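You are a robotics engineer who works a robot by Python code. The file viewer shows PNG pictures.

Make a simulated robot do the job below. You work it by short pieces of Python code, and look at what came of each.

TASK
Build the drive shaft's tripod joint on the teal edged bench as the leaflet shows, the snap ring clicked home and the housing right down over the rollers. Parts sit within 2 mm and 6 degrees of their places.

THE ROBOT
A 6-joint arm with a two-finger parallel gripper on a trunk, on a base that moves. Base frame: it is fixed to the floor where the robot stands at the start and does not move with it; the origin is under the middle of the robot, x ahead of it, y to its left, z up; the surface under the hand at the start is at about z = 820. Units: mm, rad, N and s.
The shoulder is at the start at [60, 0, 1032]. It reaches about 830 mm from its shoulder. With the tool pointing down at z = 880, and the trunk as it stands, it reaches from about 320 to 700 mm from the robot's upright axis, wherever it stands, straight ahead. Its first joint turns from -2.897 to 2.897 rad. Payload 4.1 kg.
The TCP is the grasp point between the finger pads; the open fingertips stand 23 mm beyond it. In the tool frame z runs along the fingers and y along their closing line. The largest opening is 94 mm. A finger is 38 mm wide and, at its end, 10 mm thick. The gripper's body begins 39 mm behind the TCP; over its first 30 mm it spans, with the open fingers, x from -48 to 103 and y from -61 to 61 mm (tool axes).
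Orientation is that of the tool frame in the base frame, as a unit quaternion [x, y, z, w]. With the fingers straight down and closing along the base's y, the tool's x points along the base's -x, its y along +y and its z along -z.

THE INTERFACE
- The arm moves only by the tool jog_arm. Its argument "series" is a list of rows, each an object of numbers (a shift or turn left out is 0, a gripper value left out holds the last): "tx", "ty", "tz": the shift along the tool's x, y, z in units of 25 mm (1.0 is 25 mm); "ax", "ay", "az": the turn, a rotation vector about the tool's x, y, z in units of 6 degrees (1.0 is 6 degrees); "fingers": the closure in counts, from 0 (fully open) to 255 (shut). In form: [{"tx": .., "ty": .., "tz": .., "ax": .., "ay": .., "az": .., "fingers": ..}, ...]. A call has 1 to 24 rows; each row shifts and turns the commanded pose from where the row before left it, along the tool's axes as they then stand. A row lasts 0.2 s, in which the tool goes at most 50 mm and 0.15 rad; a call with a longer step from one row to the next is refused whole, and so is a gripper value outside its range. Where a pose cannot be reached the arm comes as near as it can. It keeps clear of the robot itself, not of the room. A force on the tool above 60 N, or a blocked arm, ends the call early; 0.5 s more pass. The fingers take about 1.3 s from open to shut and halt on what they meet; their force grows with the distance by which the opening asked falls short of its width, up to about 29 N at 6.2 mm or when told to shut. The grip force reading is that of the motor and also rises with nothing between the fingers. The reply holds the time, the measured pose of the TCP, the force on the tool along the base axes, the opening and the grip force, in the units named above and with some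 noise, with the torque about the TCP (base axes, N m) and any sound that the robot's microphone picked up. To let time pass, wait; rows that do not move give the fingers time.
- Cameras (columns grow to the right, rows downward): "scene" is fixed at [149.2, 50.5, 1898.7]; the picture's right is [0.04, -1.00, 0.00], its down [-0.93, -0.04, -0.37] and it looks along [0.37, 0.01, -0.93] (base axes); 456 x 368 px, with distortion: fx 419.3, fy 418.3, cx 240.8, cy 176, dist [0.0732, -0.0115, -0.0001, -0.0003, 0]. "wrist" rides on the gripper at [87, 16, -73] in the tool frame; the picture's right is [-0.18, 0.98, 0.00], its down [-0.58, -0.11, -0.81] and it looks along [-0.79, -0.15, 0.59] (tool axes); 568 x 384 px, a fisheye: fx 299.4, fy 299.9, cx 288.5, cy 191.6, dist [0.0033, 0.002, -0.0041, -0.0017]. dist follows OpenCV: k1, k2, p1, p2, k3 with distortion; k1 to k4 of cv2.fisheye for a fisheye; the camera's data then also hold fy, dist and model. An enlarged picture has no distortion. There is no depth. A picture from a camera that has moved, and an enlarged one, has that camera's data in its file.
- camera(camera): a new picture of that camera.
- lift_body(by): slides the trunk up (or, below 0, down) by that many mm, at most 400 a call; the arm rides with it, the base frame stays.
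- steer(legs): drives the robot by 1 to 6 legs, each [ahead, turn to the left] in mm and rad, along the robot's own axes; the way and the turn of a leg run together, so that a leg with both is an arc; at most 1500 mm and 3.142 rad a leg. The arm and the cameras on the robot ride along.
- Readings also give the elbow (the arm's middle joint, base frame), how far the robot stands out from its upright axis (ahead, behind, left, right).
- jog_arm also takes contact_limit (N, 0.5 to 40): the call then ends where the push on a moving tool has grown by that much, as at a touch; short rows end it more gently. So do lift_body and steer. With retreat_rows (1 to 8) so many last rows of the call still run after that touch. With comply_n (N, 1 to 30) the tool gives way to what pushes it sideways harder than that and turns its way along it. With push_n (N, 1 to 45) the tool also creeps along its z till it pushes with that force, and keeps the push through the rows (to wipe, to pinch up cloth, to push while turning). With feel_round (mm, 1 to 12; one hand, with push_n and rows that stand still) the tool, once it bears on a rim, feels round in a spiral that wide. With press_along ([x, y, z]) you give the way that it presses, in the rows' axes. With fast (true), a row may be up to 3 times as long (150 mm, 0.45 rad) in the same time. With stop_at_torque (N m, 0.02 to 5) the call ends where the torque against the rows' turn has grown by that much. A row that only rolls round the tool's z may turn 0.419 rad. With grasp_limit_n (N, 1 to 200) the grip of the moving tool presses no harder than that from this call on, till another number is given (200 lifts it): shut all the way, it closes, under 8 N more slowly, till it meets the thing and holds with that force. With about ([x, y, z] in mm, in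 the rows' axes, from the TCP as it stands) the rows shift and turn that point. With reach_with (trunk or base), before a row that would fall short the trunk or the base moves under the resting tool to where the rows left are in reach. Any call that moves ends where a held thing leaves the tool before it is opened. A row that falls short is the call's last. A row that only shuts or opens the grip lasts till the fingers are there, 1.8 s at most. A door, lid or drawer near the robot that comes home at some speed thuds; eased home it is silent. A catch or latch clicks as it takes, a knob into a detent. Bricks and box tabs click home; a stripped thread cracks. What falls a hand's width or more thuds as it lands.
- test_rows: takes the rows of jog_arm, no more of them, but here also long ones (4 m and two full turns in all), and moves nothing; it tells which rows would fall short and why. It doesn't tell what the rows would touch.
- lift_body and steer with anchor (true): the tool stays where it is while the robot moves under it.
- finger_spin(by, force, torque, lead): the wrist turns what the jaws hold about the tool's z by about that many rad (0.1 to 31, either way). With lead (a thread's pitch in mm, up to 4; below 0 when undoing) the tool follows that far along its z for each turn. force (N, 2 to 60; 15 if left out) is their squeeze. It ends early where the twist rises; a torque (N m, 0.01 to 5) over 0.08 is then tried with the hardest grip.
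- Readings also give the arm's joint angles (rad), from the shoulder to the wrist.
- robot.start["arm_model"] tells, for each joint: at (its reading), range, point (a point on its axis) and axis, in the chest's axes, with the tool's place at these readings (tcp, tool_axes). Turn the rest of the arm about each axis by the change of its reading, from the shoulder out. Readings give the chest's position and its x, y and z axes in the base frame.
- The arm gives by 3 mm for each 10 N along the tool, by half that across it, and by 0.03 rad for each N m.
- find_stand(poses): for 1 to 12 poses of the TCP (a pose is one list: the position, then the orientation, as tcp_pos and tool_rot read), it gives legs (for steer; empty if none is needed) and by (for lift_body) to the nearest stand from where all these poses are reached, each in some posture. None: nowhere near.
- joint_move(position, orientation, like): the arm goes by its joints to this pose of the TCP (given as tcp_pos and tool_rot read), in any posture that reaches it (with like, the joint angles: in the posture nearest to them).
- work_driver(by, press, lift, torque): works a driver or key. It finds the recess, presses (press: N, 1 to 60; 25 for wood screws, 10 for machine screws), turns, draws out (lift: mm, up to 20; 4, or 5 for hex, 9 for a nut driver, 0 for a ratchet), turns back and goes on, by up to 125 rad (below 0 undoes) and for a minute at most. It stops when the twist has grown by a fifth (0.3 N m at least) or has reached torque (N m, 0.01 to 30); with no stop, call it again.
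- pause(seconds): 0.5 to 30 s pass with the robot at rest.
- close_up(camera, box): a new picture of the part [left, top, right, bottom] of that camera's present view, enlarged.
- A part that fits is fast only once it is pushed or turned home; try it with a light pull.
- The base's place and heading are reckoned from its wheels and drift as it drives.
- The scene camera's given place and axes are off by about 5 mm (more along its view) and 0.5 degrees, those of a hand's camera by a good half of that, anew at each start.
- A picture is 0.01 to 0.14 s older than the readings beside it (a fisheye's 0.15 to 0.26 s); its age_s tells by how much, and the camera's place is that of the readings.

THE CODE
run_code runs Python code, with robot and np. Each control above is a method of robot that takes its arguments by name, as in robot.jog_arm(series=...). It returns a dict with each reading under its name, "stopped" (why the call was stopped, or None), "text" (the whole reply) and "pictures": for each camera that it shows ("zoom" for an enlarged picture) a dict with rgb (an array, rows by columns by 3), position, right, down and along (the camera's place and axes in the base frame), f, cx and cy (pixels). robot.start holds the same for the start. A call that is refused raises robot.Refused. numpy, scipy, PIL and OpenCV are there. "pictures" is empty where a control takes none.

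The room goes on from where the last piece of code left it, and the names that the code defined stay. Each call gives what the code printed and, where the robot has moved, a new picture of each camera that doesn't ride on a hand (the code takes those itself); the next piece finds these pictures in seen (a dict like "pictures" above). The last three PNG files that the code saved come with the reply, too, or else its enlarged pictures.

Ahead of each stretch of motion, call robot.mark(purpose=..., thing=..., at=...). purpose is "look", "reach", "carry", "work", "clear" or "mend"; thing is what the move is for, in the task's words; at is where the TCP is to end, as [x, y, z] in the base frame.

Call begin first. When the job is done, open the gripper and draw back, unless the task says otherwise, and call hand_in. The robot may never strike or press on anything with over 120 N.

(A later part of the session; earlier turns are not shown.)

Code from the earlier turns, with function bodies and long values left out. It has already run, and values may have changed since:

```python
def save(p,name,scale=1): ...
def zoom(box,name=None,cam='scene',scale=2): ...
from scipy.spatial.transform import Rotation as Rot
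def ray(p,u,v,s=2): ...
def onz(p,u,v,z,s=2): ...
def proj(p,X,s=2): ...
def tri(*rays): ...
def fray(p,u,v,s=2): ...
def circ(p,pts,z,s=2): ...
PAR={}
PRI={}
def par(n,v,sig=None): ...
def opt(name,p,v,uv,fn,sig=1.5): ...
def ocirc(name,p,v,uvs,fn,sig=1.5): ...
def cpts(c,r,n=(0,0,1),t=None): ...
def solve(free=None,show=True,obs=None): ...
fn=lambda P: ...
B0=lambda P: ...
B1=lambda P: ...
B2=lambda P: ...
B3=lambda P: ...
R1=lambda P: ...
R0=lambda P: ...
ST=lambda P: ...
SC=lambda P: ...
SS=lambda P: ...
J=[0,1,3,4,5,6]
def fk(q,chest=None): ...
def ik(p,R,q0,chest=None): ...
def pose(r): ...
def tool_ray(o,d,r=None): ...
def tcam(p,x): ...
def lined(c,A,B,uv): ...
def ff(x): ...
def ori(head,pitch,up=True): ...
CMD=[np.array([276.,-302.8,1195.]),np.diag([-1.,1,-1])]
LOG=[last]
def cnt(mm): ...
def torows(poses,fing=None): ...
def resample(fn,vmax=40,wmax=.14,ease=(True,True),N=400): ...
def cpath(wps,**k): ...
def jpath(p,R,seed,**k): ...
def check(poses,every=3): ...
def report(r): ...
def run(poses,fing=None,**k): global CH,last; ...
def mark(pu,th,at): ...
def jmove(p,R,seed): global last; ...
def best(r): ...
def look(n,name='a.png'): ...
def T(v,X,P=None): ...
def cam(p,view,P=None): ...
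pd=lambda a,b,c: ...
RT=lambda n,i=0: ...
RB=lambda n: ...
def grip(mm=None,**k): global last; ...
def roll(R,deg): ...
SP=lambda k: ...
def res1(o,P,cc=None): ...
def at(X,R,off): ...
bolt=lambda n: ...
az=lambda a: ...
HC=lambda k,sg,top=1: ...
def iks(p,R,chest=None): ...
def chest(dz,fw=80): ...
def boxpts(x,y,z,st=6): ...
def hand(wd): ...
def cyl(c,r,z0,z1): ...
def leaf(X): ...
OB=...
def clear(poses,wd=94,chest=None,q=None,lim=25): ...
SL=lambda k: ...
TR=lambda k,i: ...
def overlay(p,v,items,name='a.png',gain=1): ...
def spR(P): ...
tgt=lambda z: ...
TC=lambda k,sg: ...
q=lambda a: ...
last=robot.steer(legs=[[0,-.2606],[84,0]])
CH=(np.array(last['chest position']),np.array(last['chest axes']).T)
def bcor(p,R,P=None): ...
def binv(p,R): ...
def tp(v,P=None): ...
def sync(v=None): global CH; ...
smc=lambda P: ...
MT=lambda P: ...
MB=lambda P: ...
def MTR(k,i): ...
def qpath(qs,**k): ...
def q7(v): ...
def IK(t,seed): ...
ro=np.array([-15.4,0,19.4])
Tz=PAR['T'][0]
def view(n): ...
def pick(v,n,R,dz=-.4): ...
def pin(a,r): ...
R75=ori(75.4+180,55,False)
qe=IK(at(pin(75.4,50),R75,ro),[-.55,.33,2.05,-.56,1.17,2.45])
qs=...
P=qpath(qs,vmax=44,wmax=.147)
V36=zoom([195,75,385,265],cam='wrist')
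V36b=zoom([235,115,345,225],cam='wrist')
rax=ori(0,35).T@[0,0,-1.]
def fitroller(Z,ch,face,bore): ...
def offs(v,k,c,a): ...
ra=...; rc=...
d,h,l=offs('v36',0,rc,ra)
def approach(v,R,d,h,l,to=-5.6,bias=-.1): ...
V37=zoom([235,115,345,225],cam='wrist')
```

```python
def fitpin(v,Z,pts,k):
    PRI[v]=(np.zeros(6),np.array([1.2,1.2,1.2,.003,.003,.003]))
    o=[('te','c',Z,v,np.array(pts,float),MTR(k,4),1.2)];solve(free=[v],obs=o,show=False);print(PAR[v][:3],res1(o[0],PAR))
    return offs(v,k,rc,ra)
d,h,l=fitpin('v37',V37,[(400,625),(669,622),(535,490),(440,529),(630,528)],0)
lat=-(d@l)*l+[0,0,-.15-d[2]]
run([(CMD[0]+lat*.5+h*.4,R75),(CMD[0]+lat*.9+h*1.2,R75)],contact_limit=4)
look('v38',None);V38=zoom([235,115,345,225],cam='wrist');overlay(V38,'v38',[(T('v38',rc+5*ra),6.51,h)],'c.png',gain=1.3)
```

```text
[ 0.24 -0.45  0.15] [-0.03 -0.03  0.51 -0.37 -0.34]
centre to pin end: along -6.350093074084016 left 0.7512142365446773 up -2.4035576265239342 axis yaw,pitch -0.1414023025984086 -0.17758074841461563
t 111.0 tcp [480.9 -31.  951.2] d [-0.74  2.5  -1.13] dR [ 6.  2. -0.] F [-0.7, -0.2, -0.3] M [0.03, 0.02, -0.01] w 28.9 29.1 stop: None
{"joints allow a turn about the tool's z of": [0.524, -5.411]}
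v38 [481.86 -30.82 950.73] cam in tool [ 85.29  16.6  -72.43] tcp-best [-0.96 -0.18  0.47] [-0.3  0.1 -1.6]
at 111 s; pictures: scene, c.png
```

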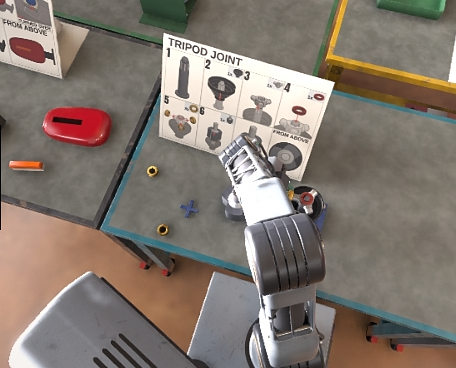

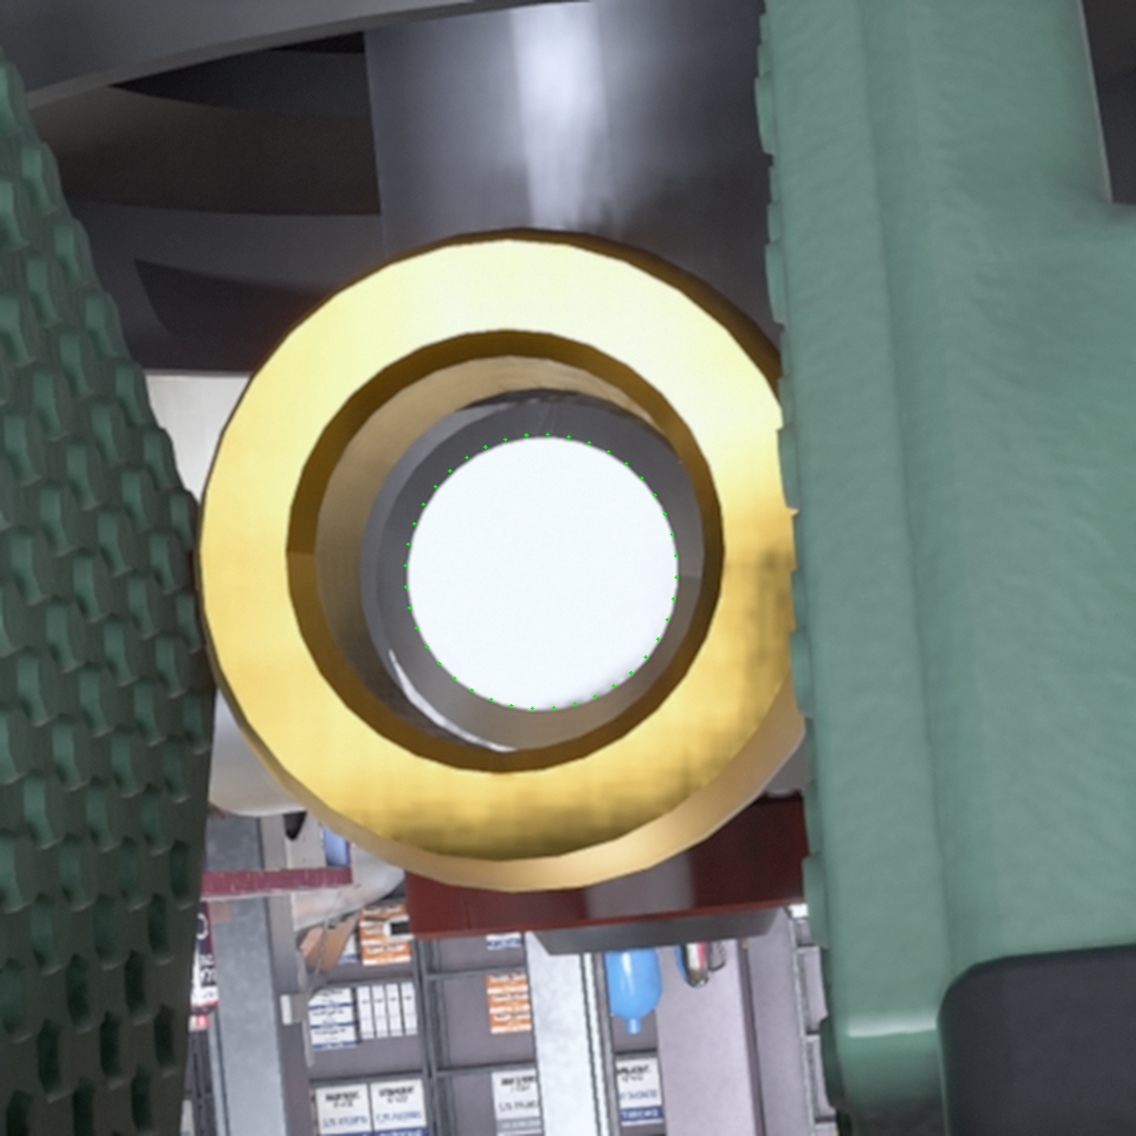

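```python
def pushon(R,h,F=7,n=8):
    b=best(last)[0];c0=CMD[0].copy()
    run([(CMD[0],R)]*n,push_n=F,press_along=[float(x) for x in R.T@h]);m=best(last)[0]-b;print('went',m@h,m@np.cross([0,0,1],h),m[2])
pushon(R75,h)
look('v39',None);V39=zoom([235,115,345,225],cam='wrist');overlay(V39,'v39',[(T('v39',rc-7.3*ra),6.51,h)],'c.png',gain=1.0);Z=zoom([280,180,326,220],'b.png')
```

```text
t 112.9 tcp [478.9 -43.7 950.1] d [ -2.74 -10.2   -2.23] dR [6. 3. 2.] F [1.6, 1.1, 0.2] M [0.0, 0.03, 0.02] w 28.9 29.2 stop: None
{'mean force': [0.08, 0.14, -0.46], "joints allow a turn about the tool's z of": [0.524, -5.411]}
went 13.554346353856799 0.2375906457849182 -0.6042787330579813
v39 [478.67 -43.99 950.13] cam in tool [ 85.13  16.32 -72.27] tcp-best [ 0.23  0.29 -0.03] [ 1.5 -1.1  1.1]
at 113 s; pictures: scene, c.png, b.png
```

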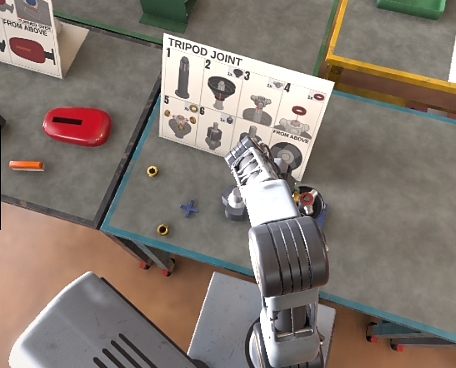

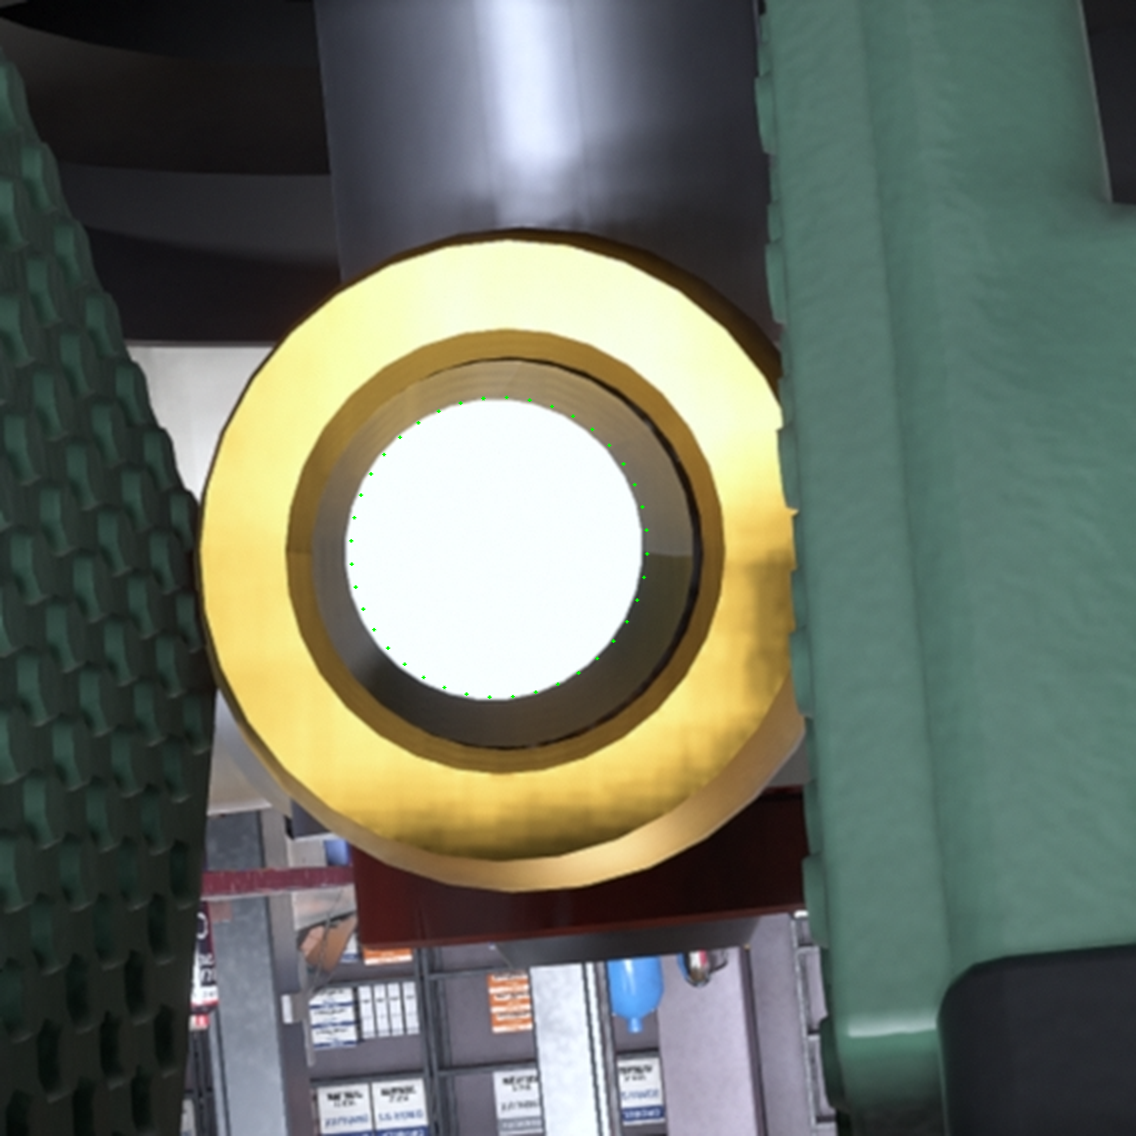

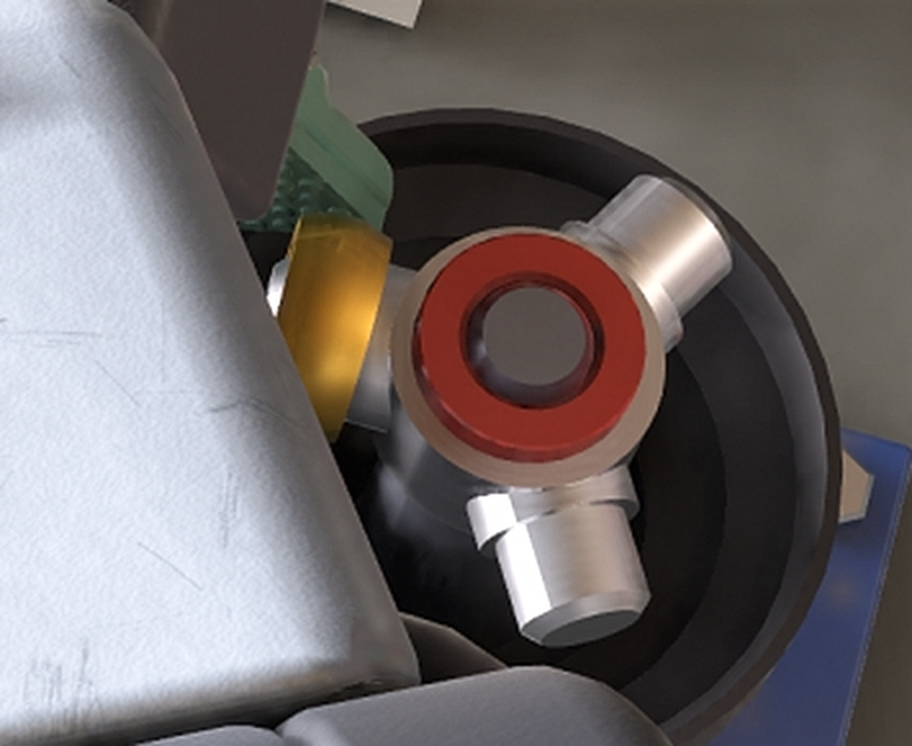

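```python
CMD[1]=R75;pushon(R75,h,7,3)
look('v40',None);V40=zoom([235,115,345,225],cam='wrist');overlay(V40,'v40',[(T('v40',rc-7.3*ra),6.51,h)],'c.png',gain=1.0)
sync()
for hd in (25,15,5,-5):
    print('A',hd,iks(*at(np.r_[PAR['rA'],Tz+6],ori(hd,35),ro)))
print(iks(*at(pin(315.4,47),ori(135.4,55,False),ro)),iks(*at(pin(315.4,26),ori(135.4,55,False),ro)))
for dz in (0,-130):
  C2=(CH[0]+[0,0,dz],CH[1])
  for hd in (70,60,35,25,15):
    print('B',dz,hd,iks(*at(np.r_[PAR['rB'],Tz+6],ori(hd,35),ro),C2))
for dz in (-110,-130,-150):
  C2=(CH[0]+[0,0,dz],CH[1]);print(dz,iks(*at(pin(195.4,47),ori(15.4,55,False),ro),C2),iks(*at(pin(315.4,47),ori(135.4,55,False),ro),C2))
```

```text
t 113.7 tcp [478.9 -43.9 950.1] d [ 0.  -0.2  0. ] dR [6. 3. 2.] F [2.9, 6.0, -0.7] M [0.04, -0.02, -0.02] w 28.9 29.0 stop: None
{'mean force': [0.72, 4.7, -0.79], "joints allow a turn about the tool's z of": [0.524, -5.411]}
went -0.32839464415781666 0.41131975019876404 -0.03315153577068486
v40 [479.15 -43.78 950.1 ] cam in tool [ 84.86  16.16 -71.91] tcp-best [-0.25 -0.12  0.  ] [-0.4  0.8 -0.8]
A 25 [([-1.02, 0.73, 1.98, -2.63, 0.56, -0.26], True), ([-1.02, 0.73, 1.98, 0.52, -0.56, 2.88], True)]
A 15 [([-1.07, 0.74, 1.93, -2.27, 0.6, -0.43], True), ([-1.07, 0.74, 1.93, 0.87, -0.6, 2.71], True)]
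A 5 [([-1.12, 0.77, 1.87, -1.96, 0.67, -0.57], True), ([-1.12, 0.77, 1.87, 1.18, -0.67, 2.57], True)]
A -5 [([-1.16, 0.81, 1.78, -1.69, 0.76, -0.68], True), ([-1.16, 0.81, 1.78, 1.45, -0.76, 2.46], True)]
[([0.12, 0.56, 1.69, -2.91, -1.47, 0.31], False), ([0.12, 0.56, 1.69, 0.23, 1.47, -2.83], True)] [([0.1, 0.51, 1.77, -2.9, -1.44, 0.32], False), ([0.1, 0.51, 1.77, 0.24, 1.44, -2.82], True)]
B 0 70 [([-0.88, 0.54, 2.47, -0.65, -0.86, -3.05], False), ([-0.88, 0.54, 2.48, 2.49, 0.86, 0.09], True)]
B 0 60 [([-0.97, 0.53, 2.51, -0.36, -0.87, -3.1], False), ([-0.97, 0.53, 2.51, 2.78, 0.87, 0.04], True)]
B 0 35 [([-1.23, 0.53, 2.51, -2.75, 0.87, -0.05], True), ([-1.23, 0.53, 2.51, 0.39, -0.87, 3.09], False)]
B 0 25 [([-1.31, 0.54, 2.47, -2.46, 0.86, -0.1], True), ([-1.31, 0.54, 2.47, 0.68, -0.86, 3.04], False)]
B 0 15 [([-1.38, 0.56, 2.41, -2.17, 0.86, -0.17], True), ([-1.38, 0.56, 2.41, 0.97, -0.86, 2.97], True)]
B -130 70 [([-0.88, 0.05, 2.5, -1.08, -0.55, -2.5], True), ([-0.88, 0.05, 2.5, 2.06, 0.55, 0.64], True)]
B -130 60 [([-0.97, 0.02, 2.54, -0.67, -0.44, -2.71], True), ([-0.97, 0.02, 2.54, 2.47, 0.44, 0.43], True)]
B -130 35 [([-1.23, 0.02, 2.54, -2.42, 0.45, -0.46], True), ([-1.23, 0.02, 2.54, 0.72, -0.45, 2.68], True)]
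B -130 25 [([-1.31, 0.06, 2.49, -2.03, 0.56, -0.65], True), ([-1.31, 0.06, 2.49, 1.11, -0.56, 2.49], True)]
B -130 15 [([-1.38, 0.11, 2.43, -1.75, 0.69, -0.75], True), ([-1.38, 0.11, 2.43, 1.39, -0.69, 2.39], True)]
-110 [([0.31, -0.54, 2.56, -2.5, -0.8, 1.93], False), ([0.31, -0.54, 2.56, 0.64, 0.8, -1.21], False)] [([0.12, 0.41, 1.56, -2.91, -1.74, 0.37], False), ([0.12, 0.41, 1.56, 0.23, 1.74, -2.77], True)]
-130 [([0.31, -0.57, 2.51, -2.54, -0.86, 1.99], True), ([0.31, -0.57, 2.51, 0.6, 0.86, -1.16], True)] [([0.12, 0.39, 1.53, -2.91, -1.79, 0.39], False), ([0.12, 0.39, 1.52, 0.23, 1.79, -2.75], True)]
-150 [([0.31, -0.59, 2.46, -2.57, -0.91, 2.04], True), ([0.31, -0.59, 2.46, 0.57, 0.91, -1.11], True)] [([0.12, 0.38, 1.48, -2.91, -1.84, 0.4], False), ([0.12, 0.38, 1.48, 0.24, 1.84, -2.74], True)]
at 114 s; pictures: scene, c.png
```

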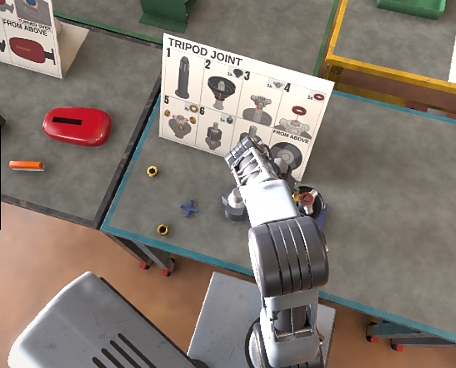

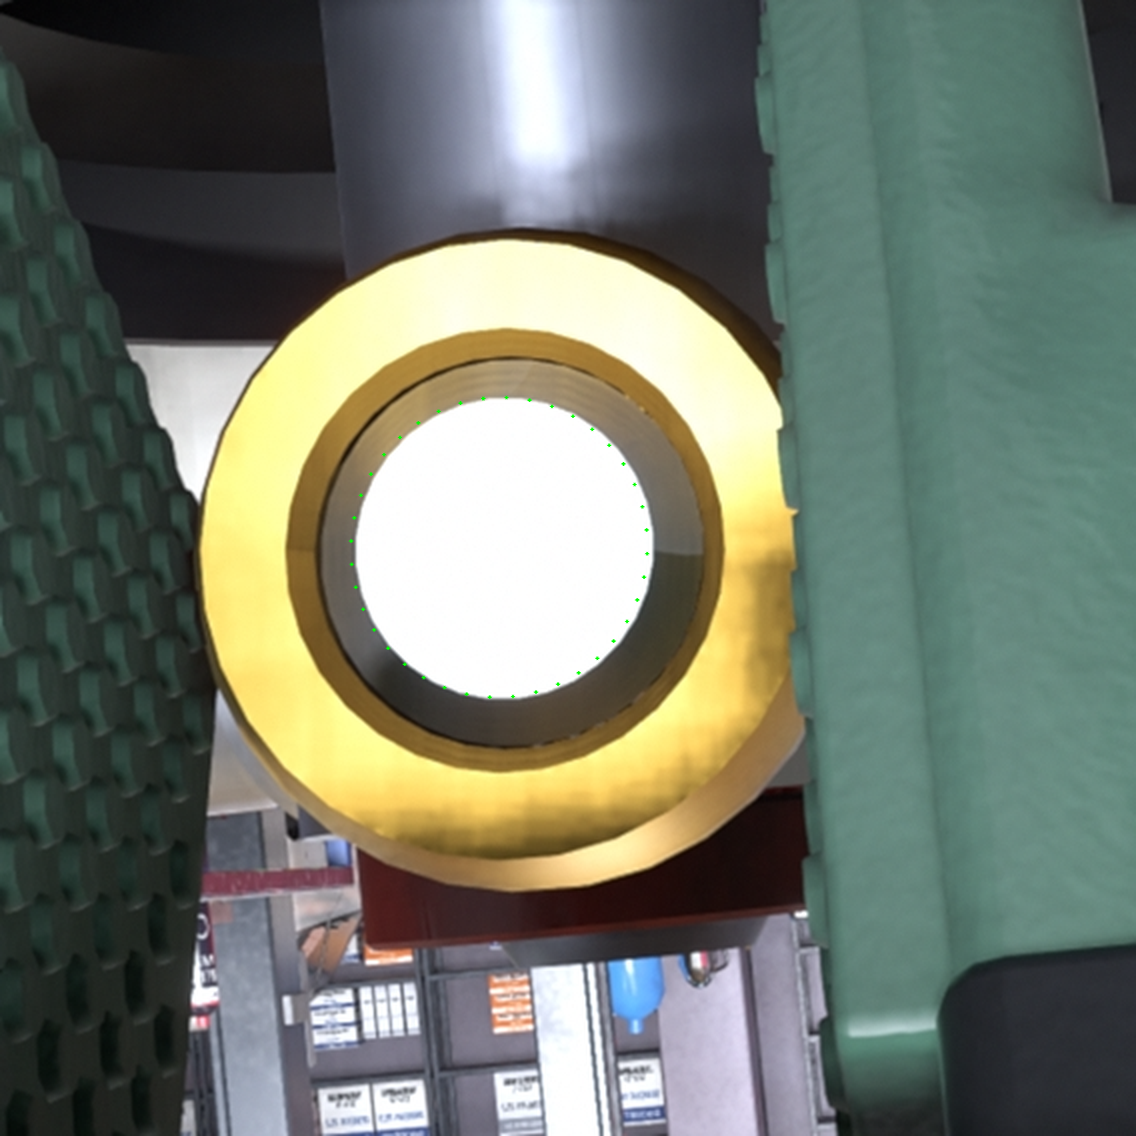

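```python
def jmove(p,R,seed):
    global last
    q,e=ik(p,R,seed);assert e<.01;a,B=binv(np.array(p,float),R)
    last=robot.joint_move(position=[float(x) for x in a],orientation=[float(x) for x in Rot.from_matrix(B).as_quat()],like=[float(x) for x in q]);LOG.append(last)
    CMD[:]=np.array(p,float),R;report(last);print(q,last['joint angles'])
    if last['stopped']:sync()
def jcheck(qa,qb,wd=44,lim=45):
    PJ=[fk(qa+(qb-qa)*s)[:2] for s in np.linspace(0,1,41)];clear(PJ,wd,q=qa,lim=lim);print(np.array([a for a,_ in PJ[::5]]).round(0).tolist())
OB['rB']=cyl(PAR['rB'],15,819,832);OB['rA']=cyl(PAR['rA'],15,819,832)
p=CMD[0].copy();qn=np.array(last['joint angles'])[J]
Pr=cpath([(p-h*8+[0,0,25],R75),(p-h*30+[0,0,75],ori(262,62,False))],vmax=30);clear(Pr,44)
qa=IK(Pr[-1],qn)
RA=ori(12,35);tA=at(np.r_[PAR['rA'],Tz+6+28]-6*az(12),RA,ro);qb=IK(tA,[-1.07,.74,1.93,-2.27,.6,-.43]);print(qa,qb)
jcheck(qa,qb);clear([at(np.r_[PAR['rA'],Tz+6],RA,ro)],40,q=qb,lim=60)
print(robot.find_stand(poses=[[float(x) for x in np.r_[a,Rot.from_matrix(B).as_quat()]] for a,B in (tA,at(np.r_[PAR['rA'],Tz+6],RA,ro),at(np.r_[PAR['rB'],Tz+6],ori(25,35),ro))])['text'])
```

```text
clear {('fing', 'boot'): (18.9, 0), ('fing', 'shaft'): (20.9, 0), ('fing', 'spider'): (0.6, 0)}
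[-0.54  0.11  0.    2.04 -0.47  1.24  2.21] [-1.1   0.67  0.    1.95 -2.11  0.6  -0.55]
clear {('cam', 'stem'): (40.7, 17), ('fing', 'table'): (29.4, 40), ('fing', 'rA'): (18.2, 40), ('body', 'table'): (41.2, 40)}
[[487.0, -16.0, 1025.0], [519.0, -7.0, 1015.0], [550.0, 14.0, 1005.0], [577.0, 47.0, 993.0], [597.0, 90.0, 980.0], [608.0, 142.0, 961.0], [606.0, 198.0, 938.0], [591.0, 254.0, 910.0], [563.0, 307.0, 877.0]]
clear {('fing', 'table'): (1.4, 0), ('fing', 'rA'): (5.0, 0), ('body', 'table'): (13.2, 0), ('body', 'rA'): (42.4, 0)}
legs: []
by: 0.0
at 114 s; pictures: scene
```

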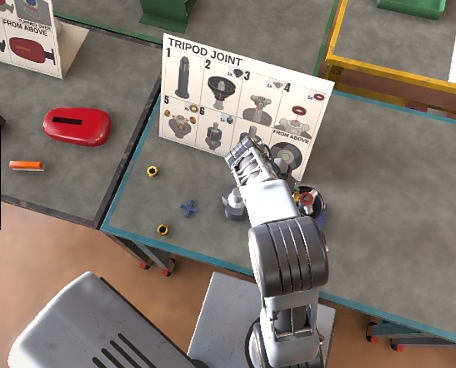

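```python
mark('clear','roller',CMD[0]);grip(44);sync()
P=qpath([IK((p-h*8+[0,0,25],R75),qn),qa+(qb-qa)*.04,qb],vmax=44,wmax=.149);print(len(P));clear(P,44,lim=40)
mark('reach','roller',P[-1][0]);run(P);print(last['joint angles'])
look('v41');V41=zoom([235,105,345,215],cam='wrist');overlay(V41,'v41',[RT('rA')(PAR),RT('rA',2)(PAR)],'b.png',gain=1.3);Z=zoom([280,180,326,220],'c.png')
```

```text
t 115.3 tcp [479.  -43.7 949.9] d [-0.71  1.73 -0.2 ] dR [-2.  1. -4.] F [-0.6, -0.1, 0.2] M [0.03, 0.0, 0.0] w 44.0 0.0 stop: None
{'mean force': [-0.13, 0.13, 0.19], "joints allow a turn about the tool's z of": [0.524, -5.411]}
35
clear {('fing', 'boot'): (24.9, 0), ('fing', 'shaft'): (21.8, 0), ('fing', 'spider'): (5.5, 0), ('cam', 'stem'): (35.9, 0), ('fing', 'table'): (29.7, 34), ('fing', 'rA'): (18.2, 34)}
t 119.4 tcp [ 585.5   91.8 1039.3] d [ 0.28 -2.01  1.55] dR [-1. -3. -0.] F [0.4, 0.5, 0.1] M [-0.05, 0.0, 0.03] w 44.0 0.0 stop: None
{"joints allow a turn about the tool's z of": [2.269, -3.491]}
t 123.2 tcp [561.7 305.5 878.7] d [-1.08 -0.4   1.14] dR [ 3. -3. -2.] F [0.4, -0.6, -0.9] M [-0.01, 0.01, 0.04] w 44.0 0.1 stop: None
{"joints allow a turn about the tool's z of": [3.491, -2.443]}
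[-1.096, 0.668, 0.0, 1.958, -2.119, 0.606, -0.532]
v41 [562.32 306.09 878.32] cam in tool [ 87.05  16.94 -74.62] tcp-best [-0.62 -0.59  0.38] [-1.3  1.6  1.1]
at 123 s; pictures: scene, a.png, b.png, c.png
```

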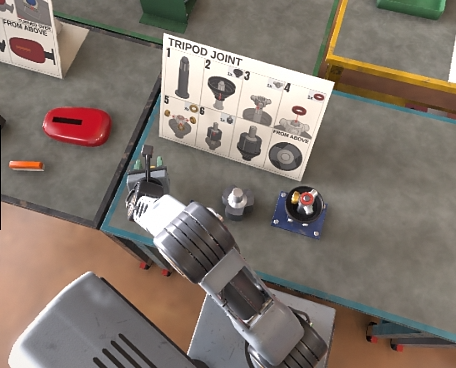

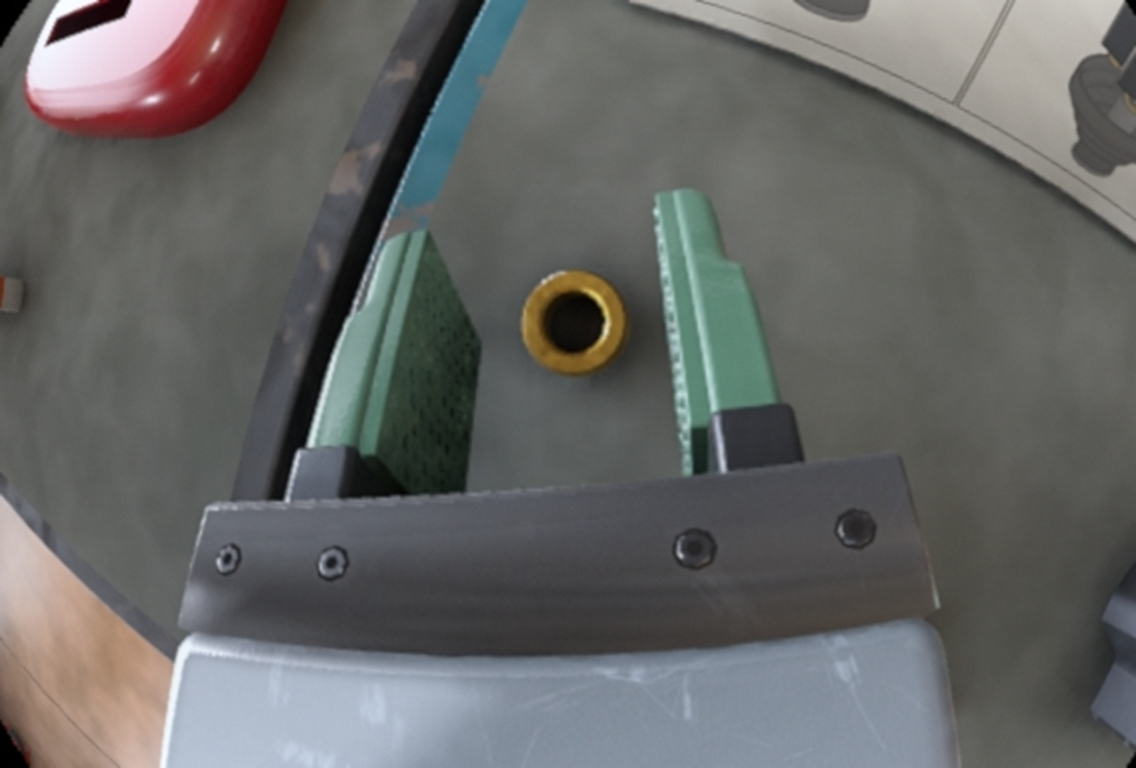

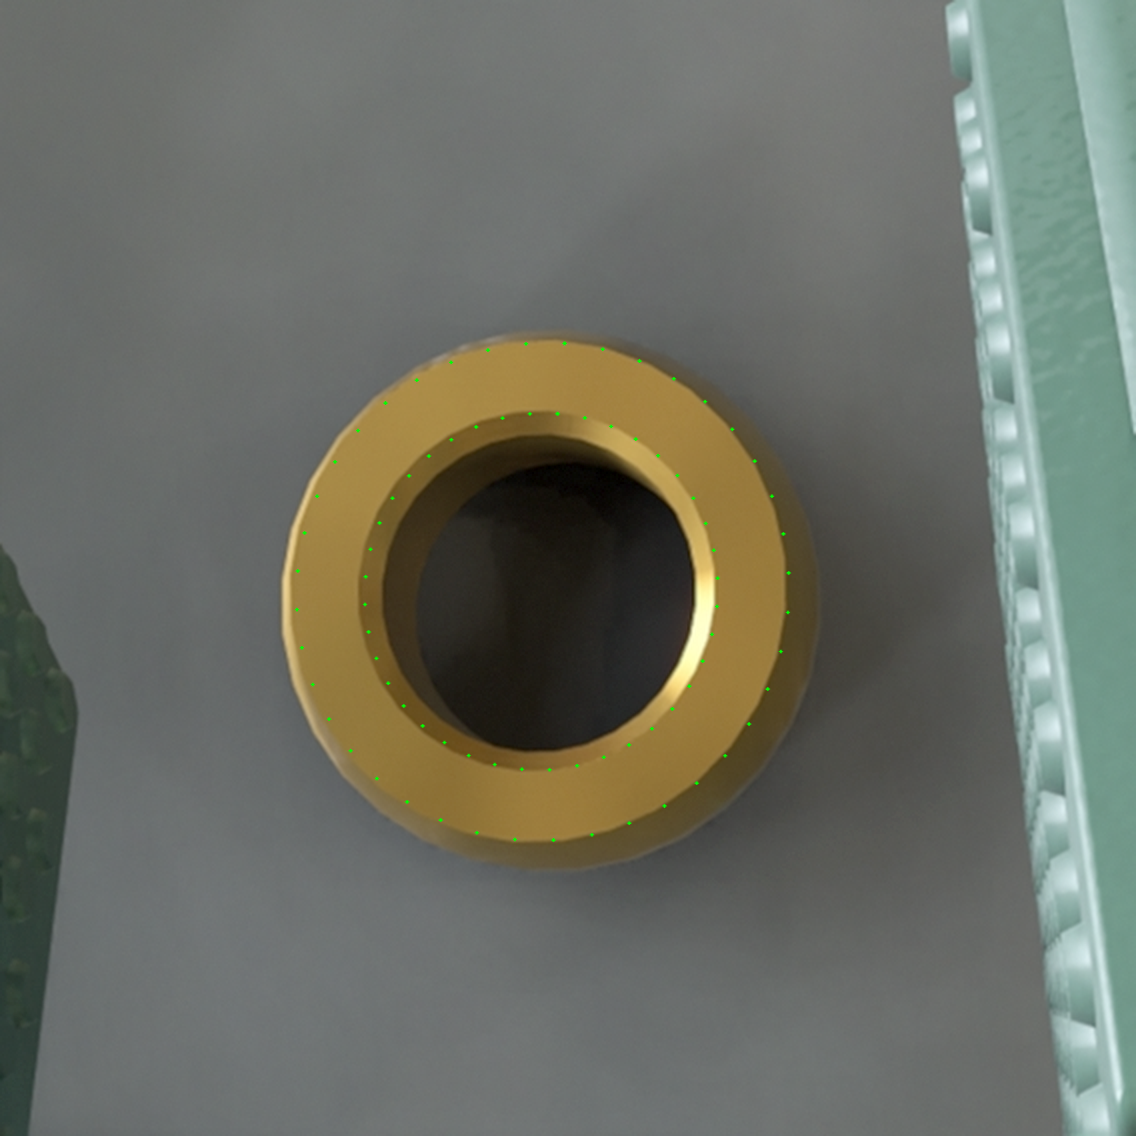

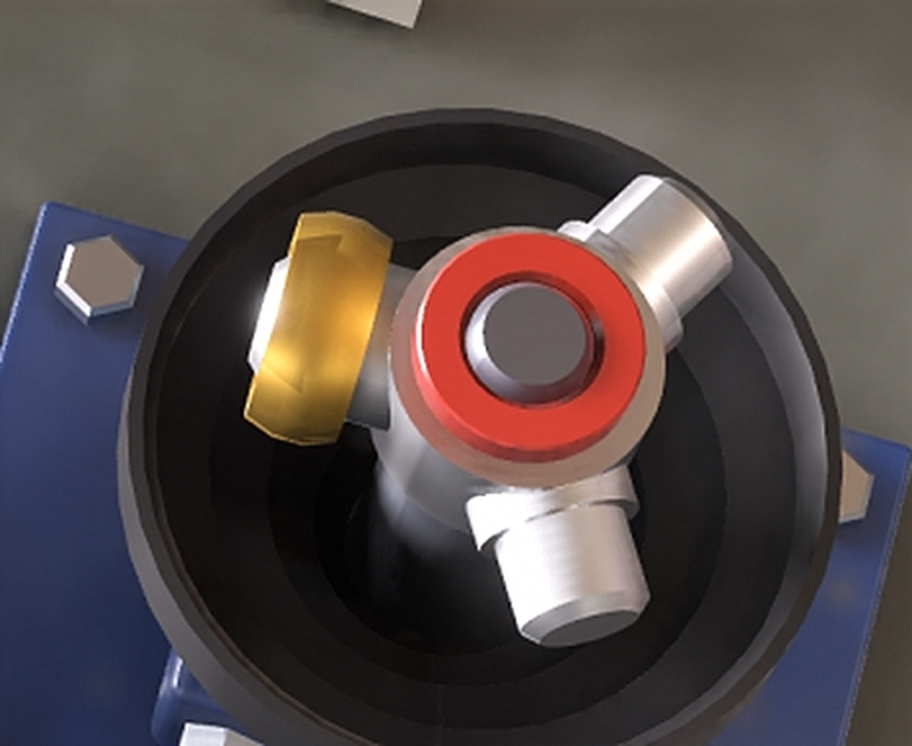

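```python
o=[('r','c',V41,'v41',np.array([(359,591),(537,410),(714,589),(537,770)],float),RT('rA',2),1.5)];solve(free=['v41'],obs=o,show=False);print(PAR['v41'][:3])
pick('v41','rA',RA)
look('v42',None);V42=zoom([235,115,345,225],cam='wrist');overlay(V42,'v42',[(T('v42',ro-6*rax),9.72),T('v42',ro)],'a.png',gain=1.3)
print(T('v42',ro)-np.r_[PAR['rA'],PAR['T']+6])
```

```text
[ 0.04 -0.12 -0.66]
t 125.0 tcp [567.6 307.8 849.7] d [-0.91  0.    0.91] dR [ 3. -3. -2.] F [-0.4, 0.4, 0.7] M [0.04, 0.0, -0.01] w 40.0 0.1 stop: None
{"joints allow a turn about the tool's z of": [3.491, -2.443]}
v42 [567.49 308.31 849.3 ] cam in tool [ 87.04  17.44 -74.95] tcp-best [ 0.11 -0.51  0.4 ] [ 0.8  1.9 -0.7]
[-0.43 -1.17  0.11]
at 125 s; pictures: scene, a.png
```

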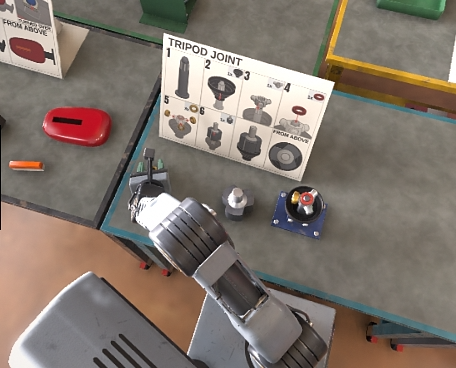

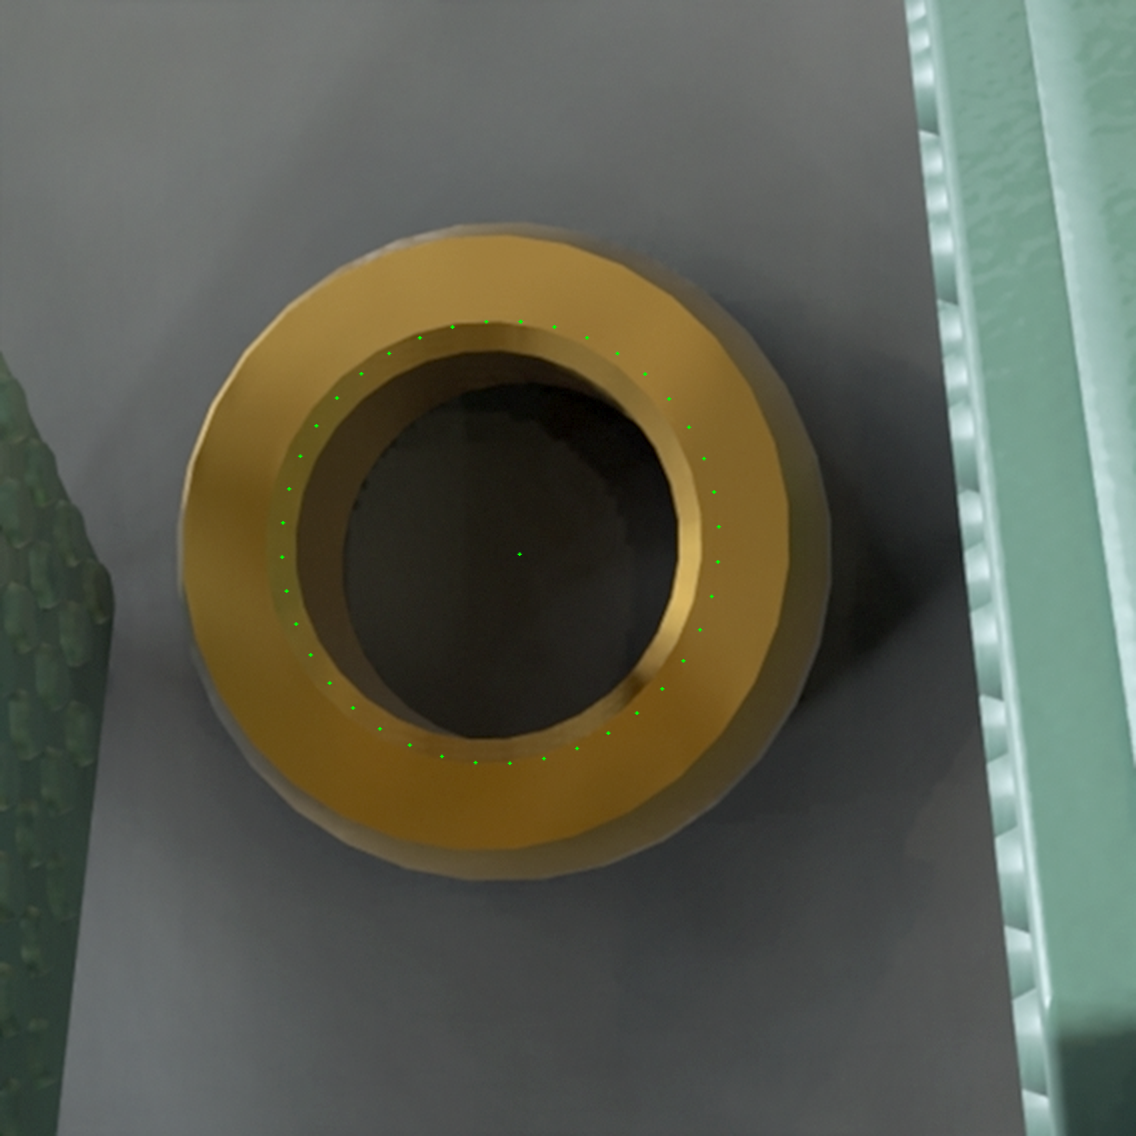

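```python
grip();sync();OB.pop('rA')
R315=ori(135.4,55,False);qn=np.array(last['joint angles'])[J]
qe=IK(at(pin(315.4,44),R315,ro),[.12,.56,1.69,.23,1.47,-2.83])
P=cpath([(CMD[0]+[-3,-3,30],CMD[1]),([535,190,985],ori(-10,66)),([505,20,1025],ori(-33,100)),at(pin(315.4,46)+[0,0,42],ori(-44,122),ro),at(pin(315.4,44),R315,ro)],vmax=42);check(P,2);clear(P,30,lim=50)
```

```text
t 126.0 tcp [567.7 308.  849.7] d [-0.81  0.2   0.91] dR [ 3. -6. -2.] F [0.0, 0.9, 0.1] M [0.01, -0.05, 0.0] w 28.7 29.0 stop: None
{'mean force': [0.22, 0.18, -0.08], "joints allow a turn about the tool's z of": [3.491, -2.443]}
0  [566. 305. 868.] cam [569. 287. 990.] wr [424. 275. 969.] q [-1.09  0.7   1.94 -2.14  0.61 -0.51] 0.06
2  [554. 272. 932.] cam [ 573.  255. 1053.] wr [ 425.  257. 1053.] q [-1.06  0.46  2.01 -1.6   0.48 -1.01] 0.37
3  [549. 251. 950.] cam [ 580.  233. 1068.] wr [ 434.  247. 1084.] q [-1.03  0.39  2.   -1.21  0.48 -1.36] 0.39
4  [544. 230. 964.] cam [ 586.  209. 1078.] wr [ 444.  234. 1110.] q [-0.99  0.33  1.99 -0.88  0.54 -1.65] 0.33
6  [533. 180. 989.] cam [ 595.  149. 1091.] wr [ 468.  193. 1153.] q [-0.87  0.24  1.97 -0.43  0.71 -2.03] 0.2
8  [ 519.  124. 1009.] cam [ 594.   75. 1094.] wr [ 491.  132. 1183.] q [-0.71  0.16  1.98 -0.14  0.89 -2.25] 0.13
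10  [ 507.   60. 1022.] cam [ 589.   -7. 1086.] wr [ 516.   53. 1199.] q [-0.49  0.13  1.97  0.05  1.08 -2.42] 0.11
12  [ 506.  -19. 1024.] cam [ 589. -100. 1065.] wr [ 544.  -45. 1194.] q [-0.24  0.19  1.91  0.15  1.27 -2.6 ] 0.13
14  [ 512.  -98. 1014.] cam [ 592. -189. 1037.] wr [ 568. -145. 1175.] q [-0.01  0.32  1.79  0.19  1.42 -2.74] 0.11
16  [ 516. -141.  967.] cam [ 590. -240.  968.] wr [ 587. -211. 1113.] q [ 0.11  0.52  1.69  0.22  1.49 -2.82] 0.1
17  [ 515. -141.  951.] cam [ 590. -239.  951.] wr [ 588. -212. 1096.] q [ 0.12  0.55  1.7   0.23  1.47 -2.83] 0.03
clear {('fing', 'table'): (20.6, 0), ('body', 'table'): (32.1, 0), ('fing', 'spider'): (7.9, 17), ('fing', 'shaft'): (29.8, 17), ('fing', 'boot'): (15.3, 17)}
at 126 s; pictures: scene
```

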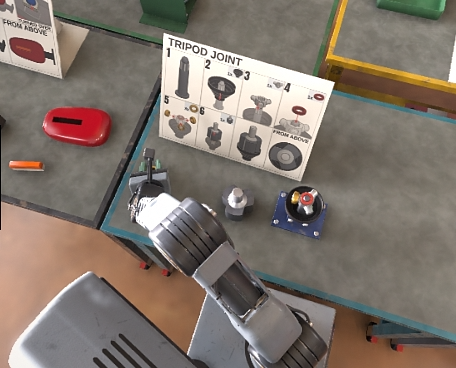

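```python
P=cpath([(CMD[0]+[-3,-3,30],CMD[1]),([535,190,985],ori(-10,66)),([507,20,1025],ori(-33,100)),at(pin(315.4,52)+[0,0,40],ori(-44,122),ro),at(pin(315.4,45),R315,ro)],vmax=42)
mark('carry','roller',P[-1][0]);run(P);print(last['joint angles'])
look('v43');V43=zoom([235,115,345,225],cam='wrist');overlay(V43,'v43',[MTR(2,4)(PAR)],'c.png',gain=1.2)
```

```text
t 130.0 tcp [ 516.3 -140.9  952.5] d [0.35 0.53 1.75] dR [-4.  1.  3.] F [0.5, -0.1, -0.7] M [0.0, 0.0, 0.01] w 28.7 28.6 stop: None
{"joints allow a turn about the tool's z of": [5.76, -0.175]}
[0.115, 0.555, 0.0, 1.684, 0.227, 1.477, -2.824]
v43 [ 516.93 -140.47  952.37] cam in tool [ 88.27  17.13 -74.24] tcp-best [-0.63 -0.43  0.13] [-1.  -0.8  0.1]
at 130 s; pictures: scene, a.png, c.png
```

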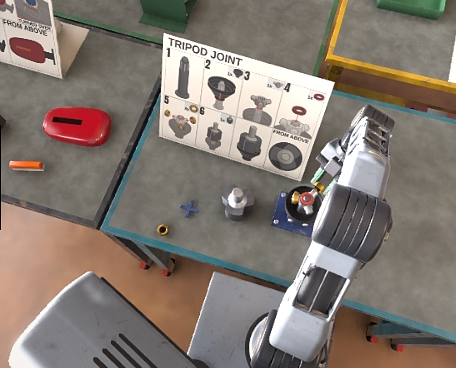

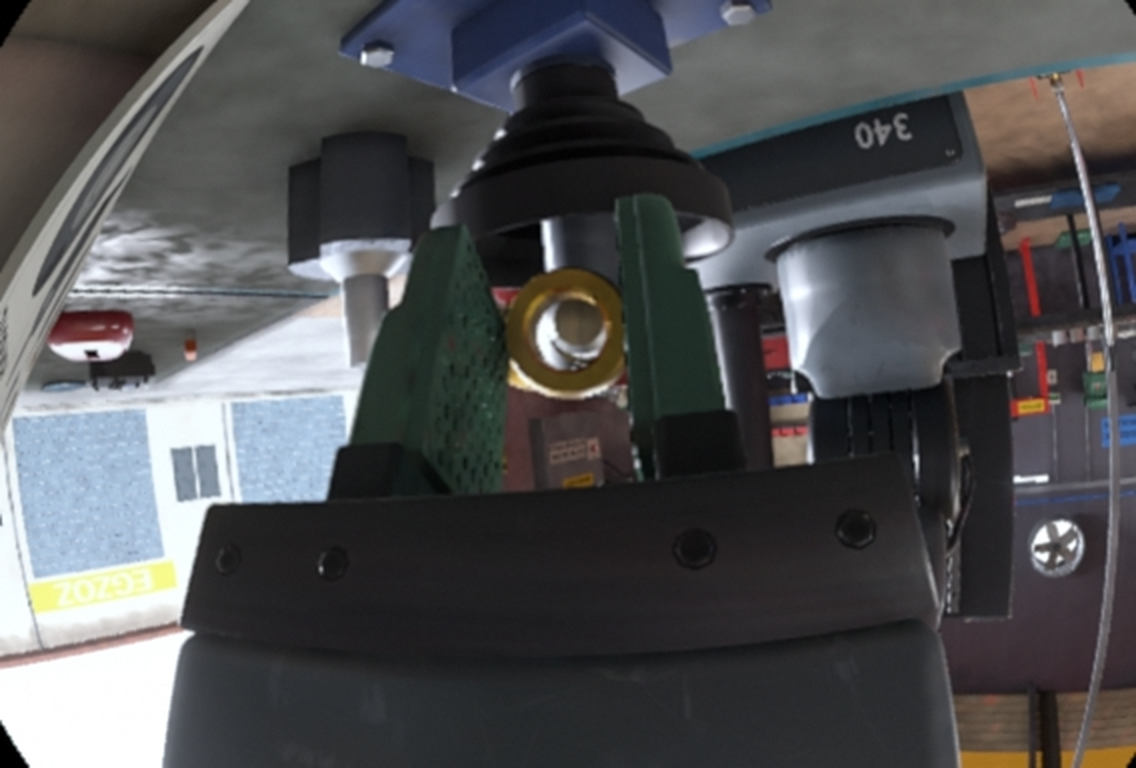

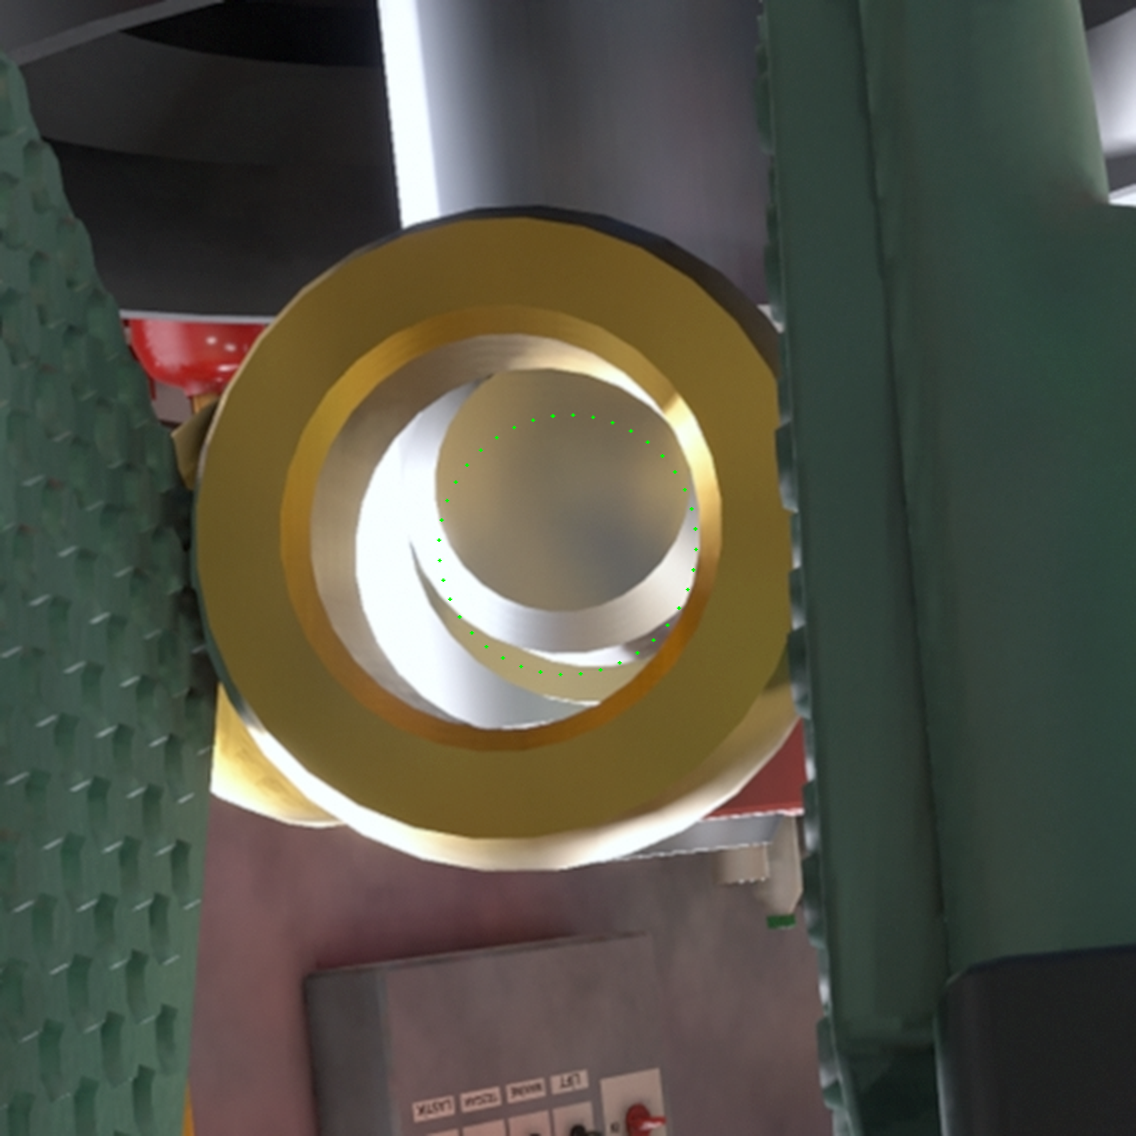

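```python
look('v43',None);V43=zoom([235,115,345,225],cam='wrist');overlay(V43,'v43',[MTR(2,4)(PAR)],'c.png',gain=1.2);print(V43['age_s'],V43['position'])
```

```text
v43 [ 516.93 -140.47  952.37] cam in tool [ 88.27  17.13 -74.24] tcp-best [-0.63 -0.43  0.13] [-1.  -0.8  0.1]
0.188 [ 587.  -233.1  962.7]
at 130 s; pictures: c.png
```

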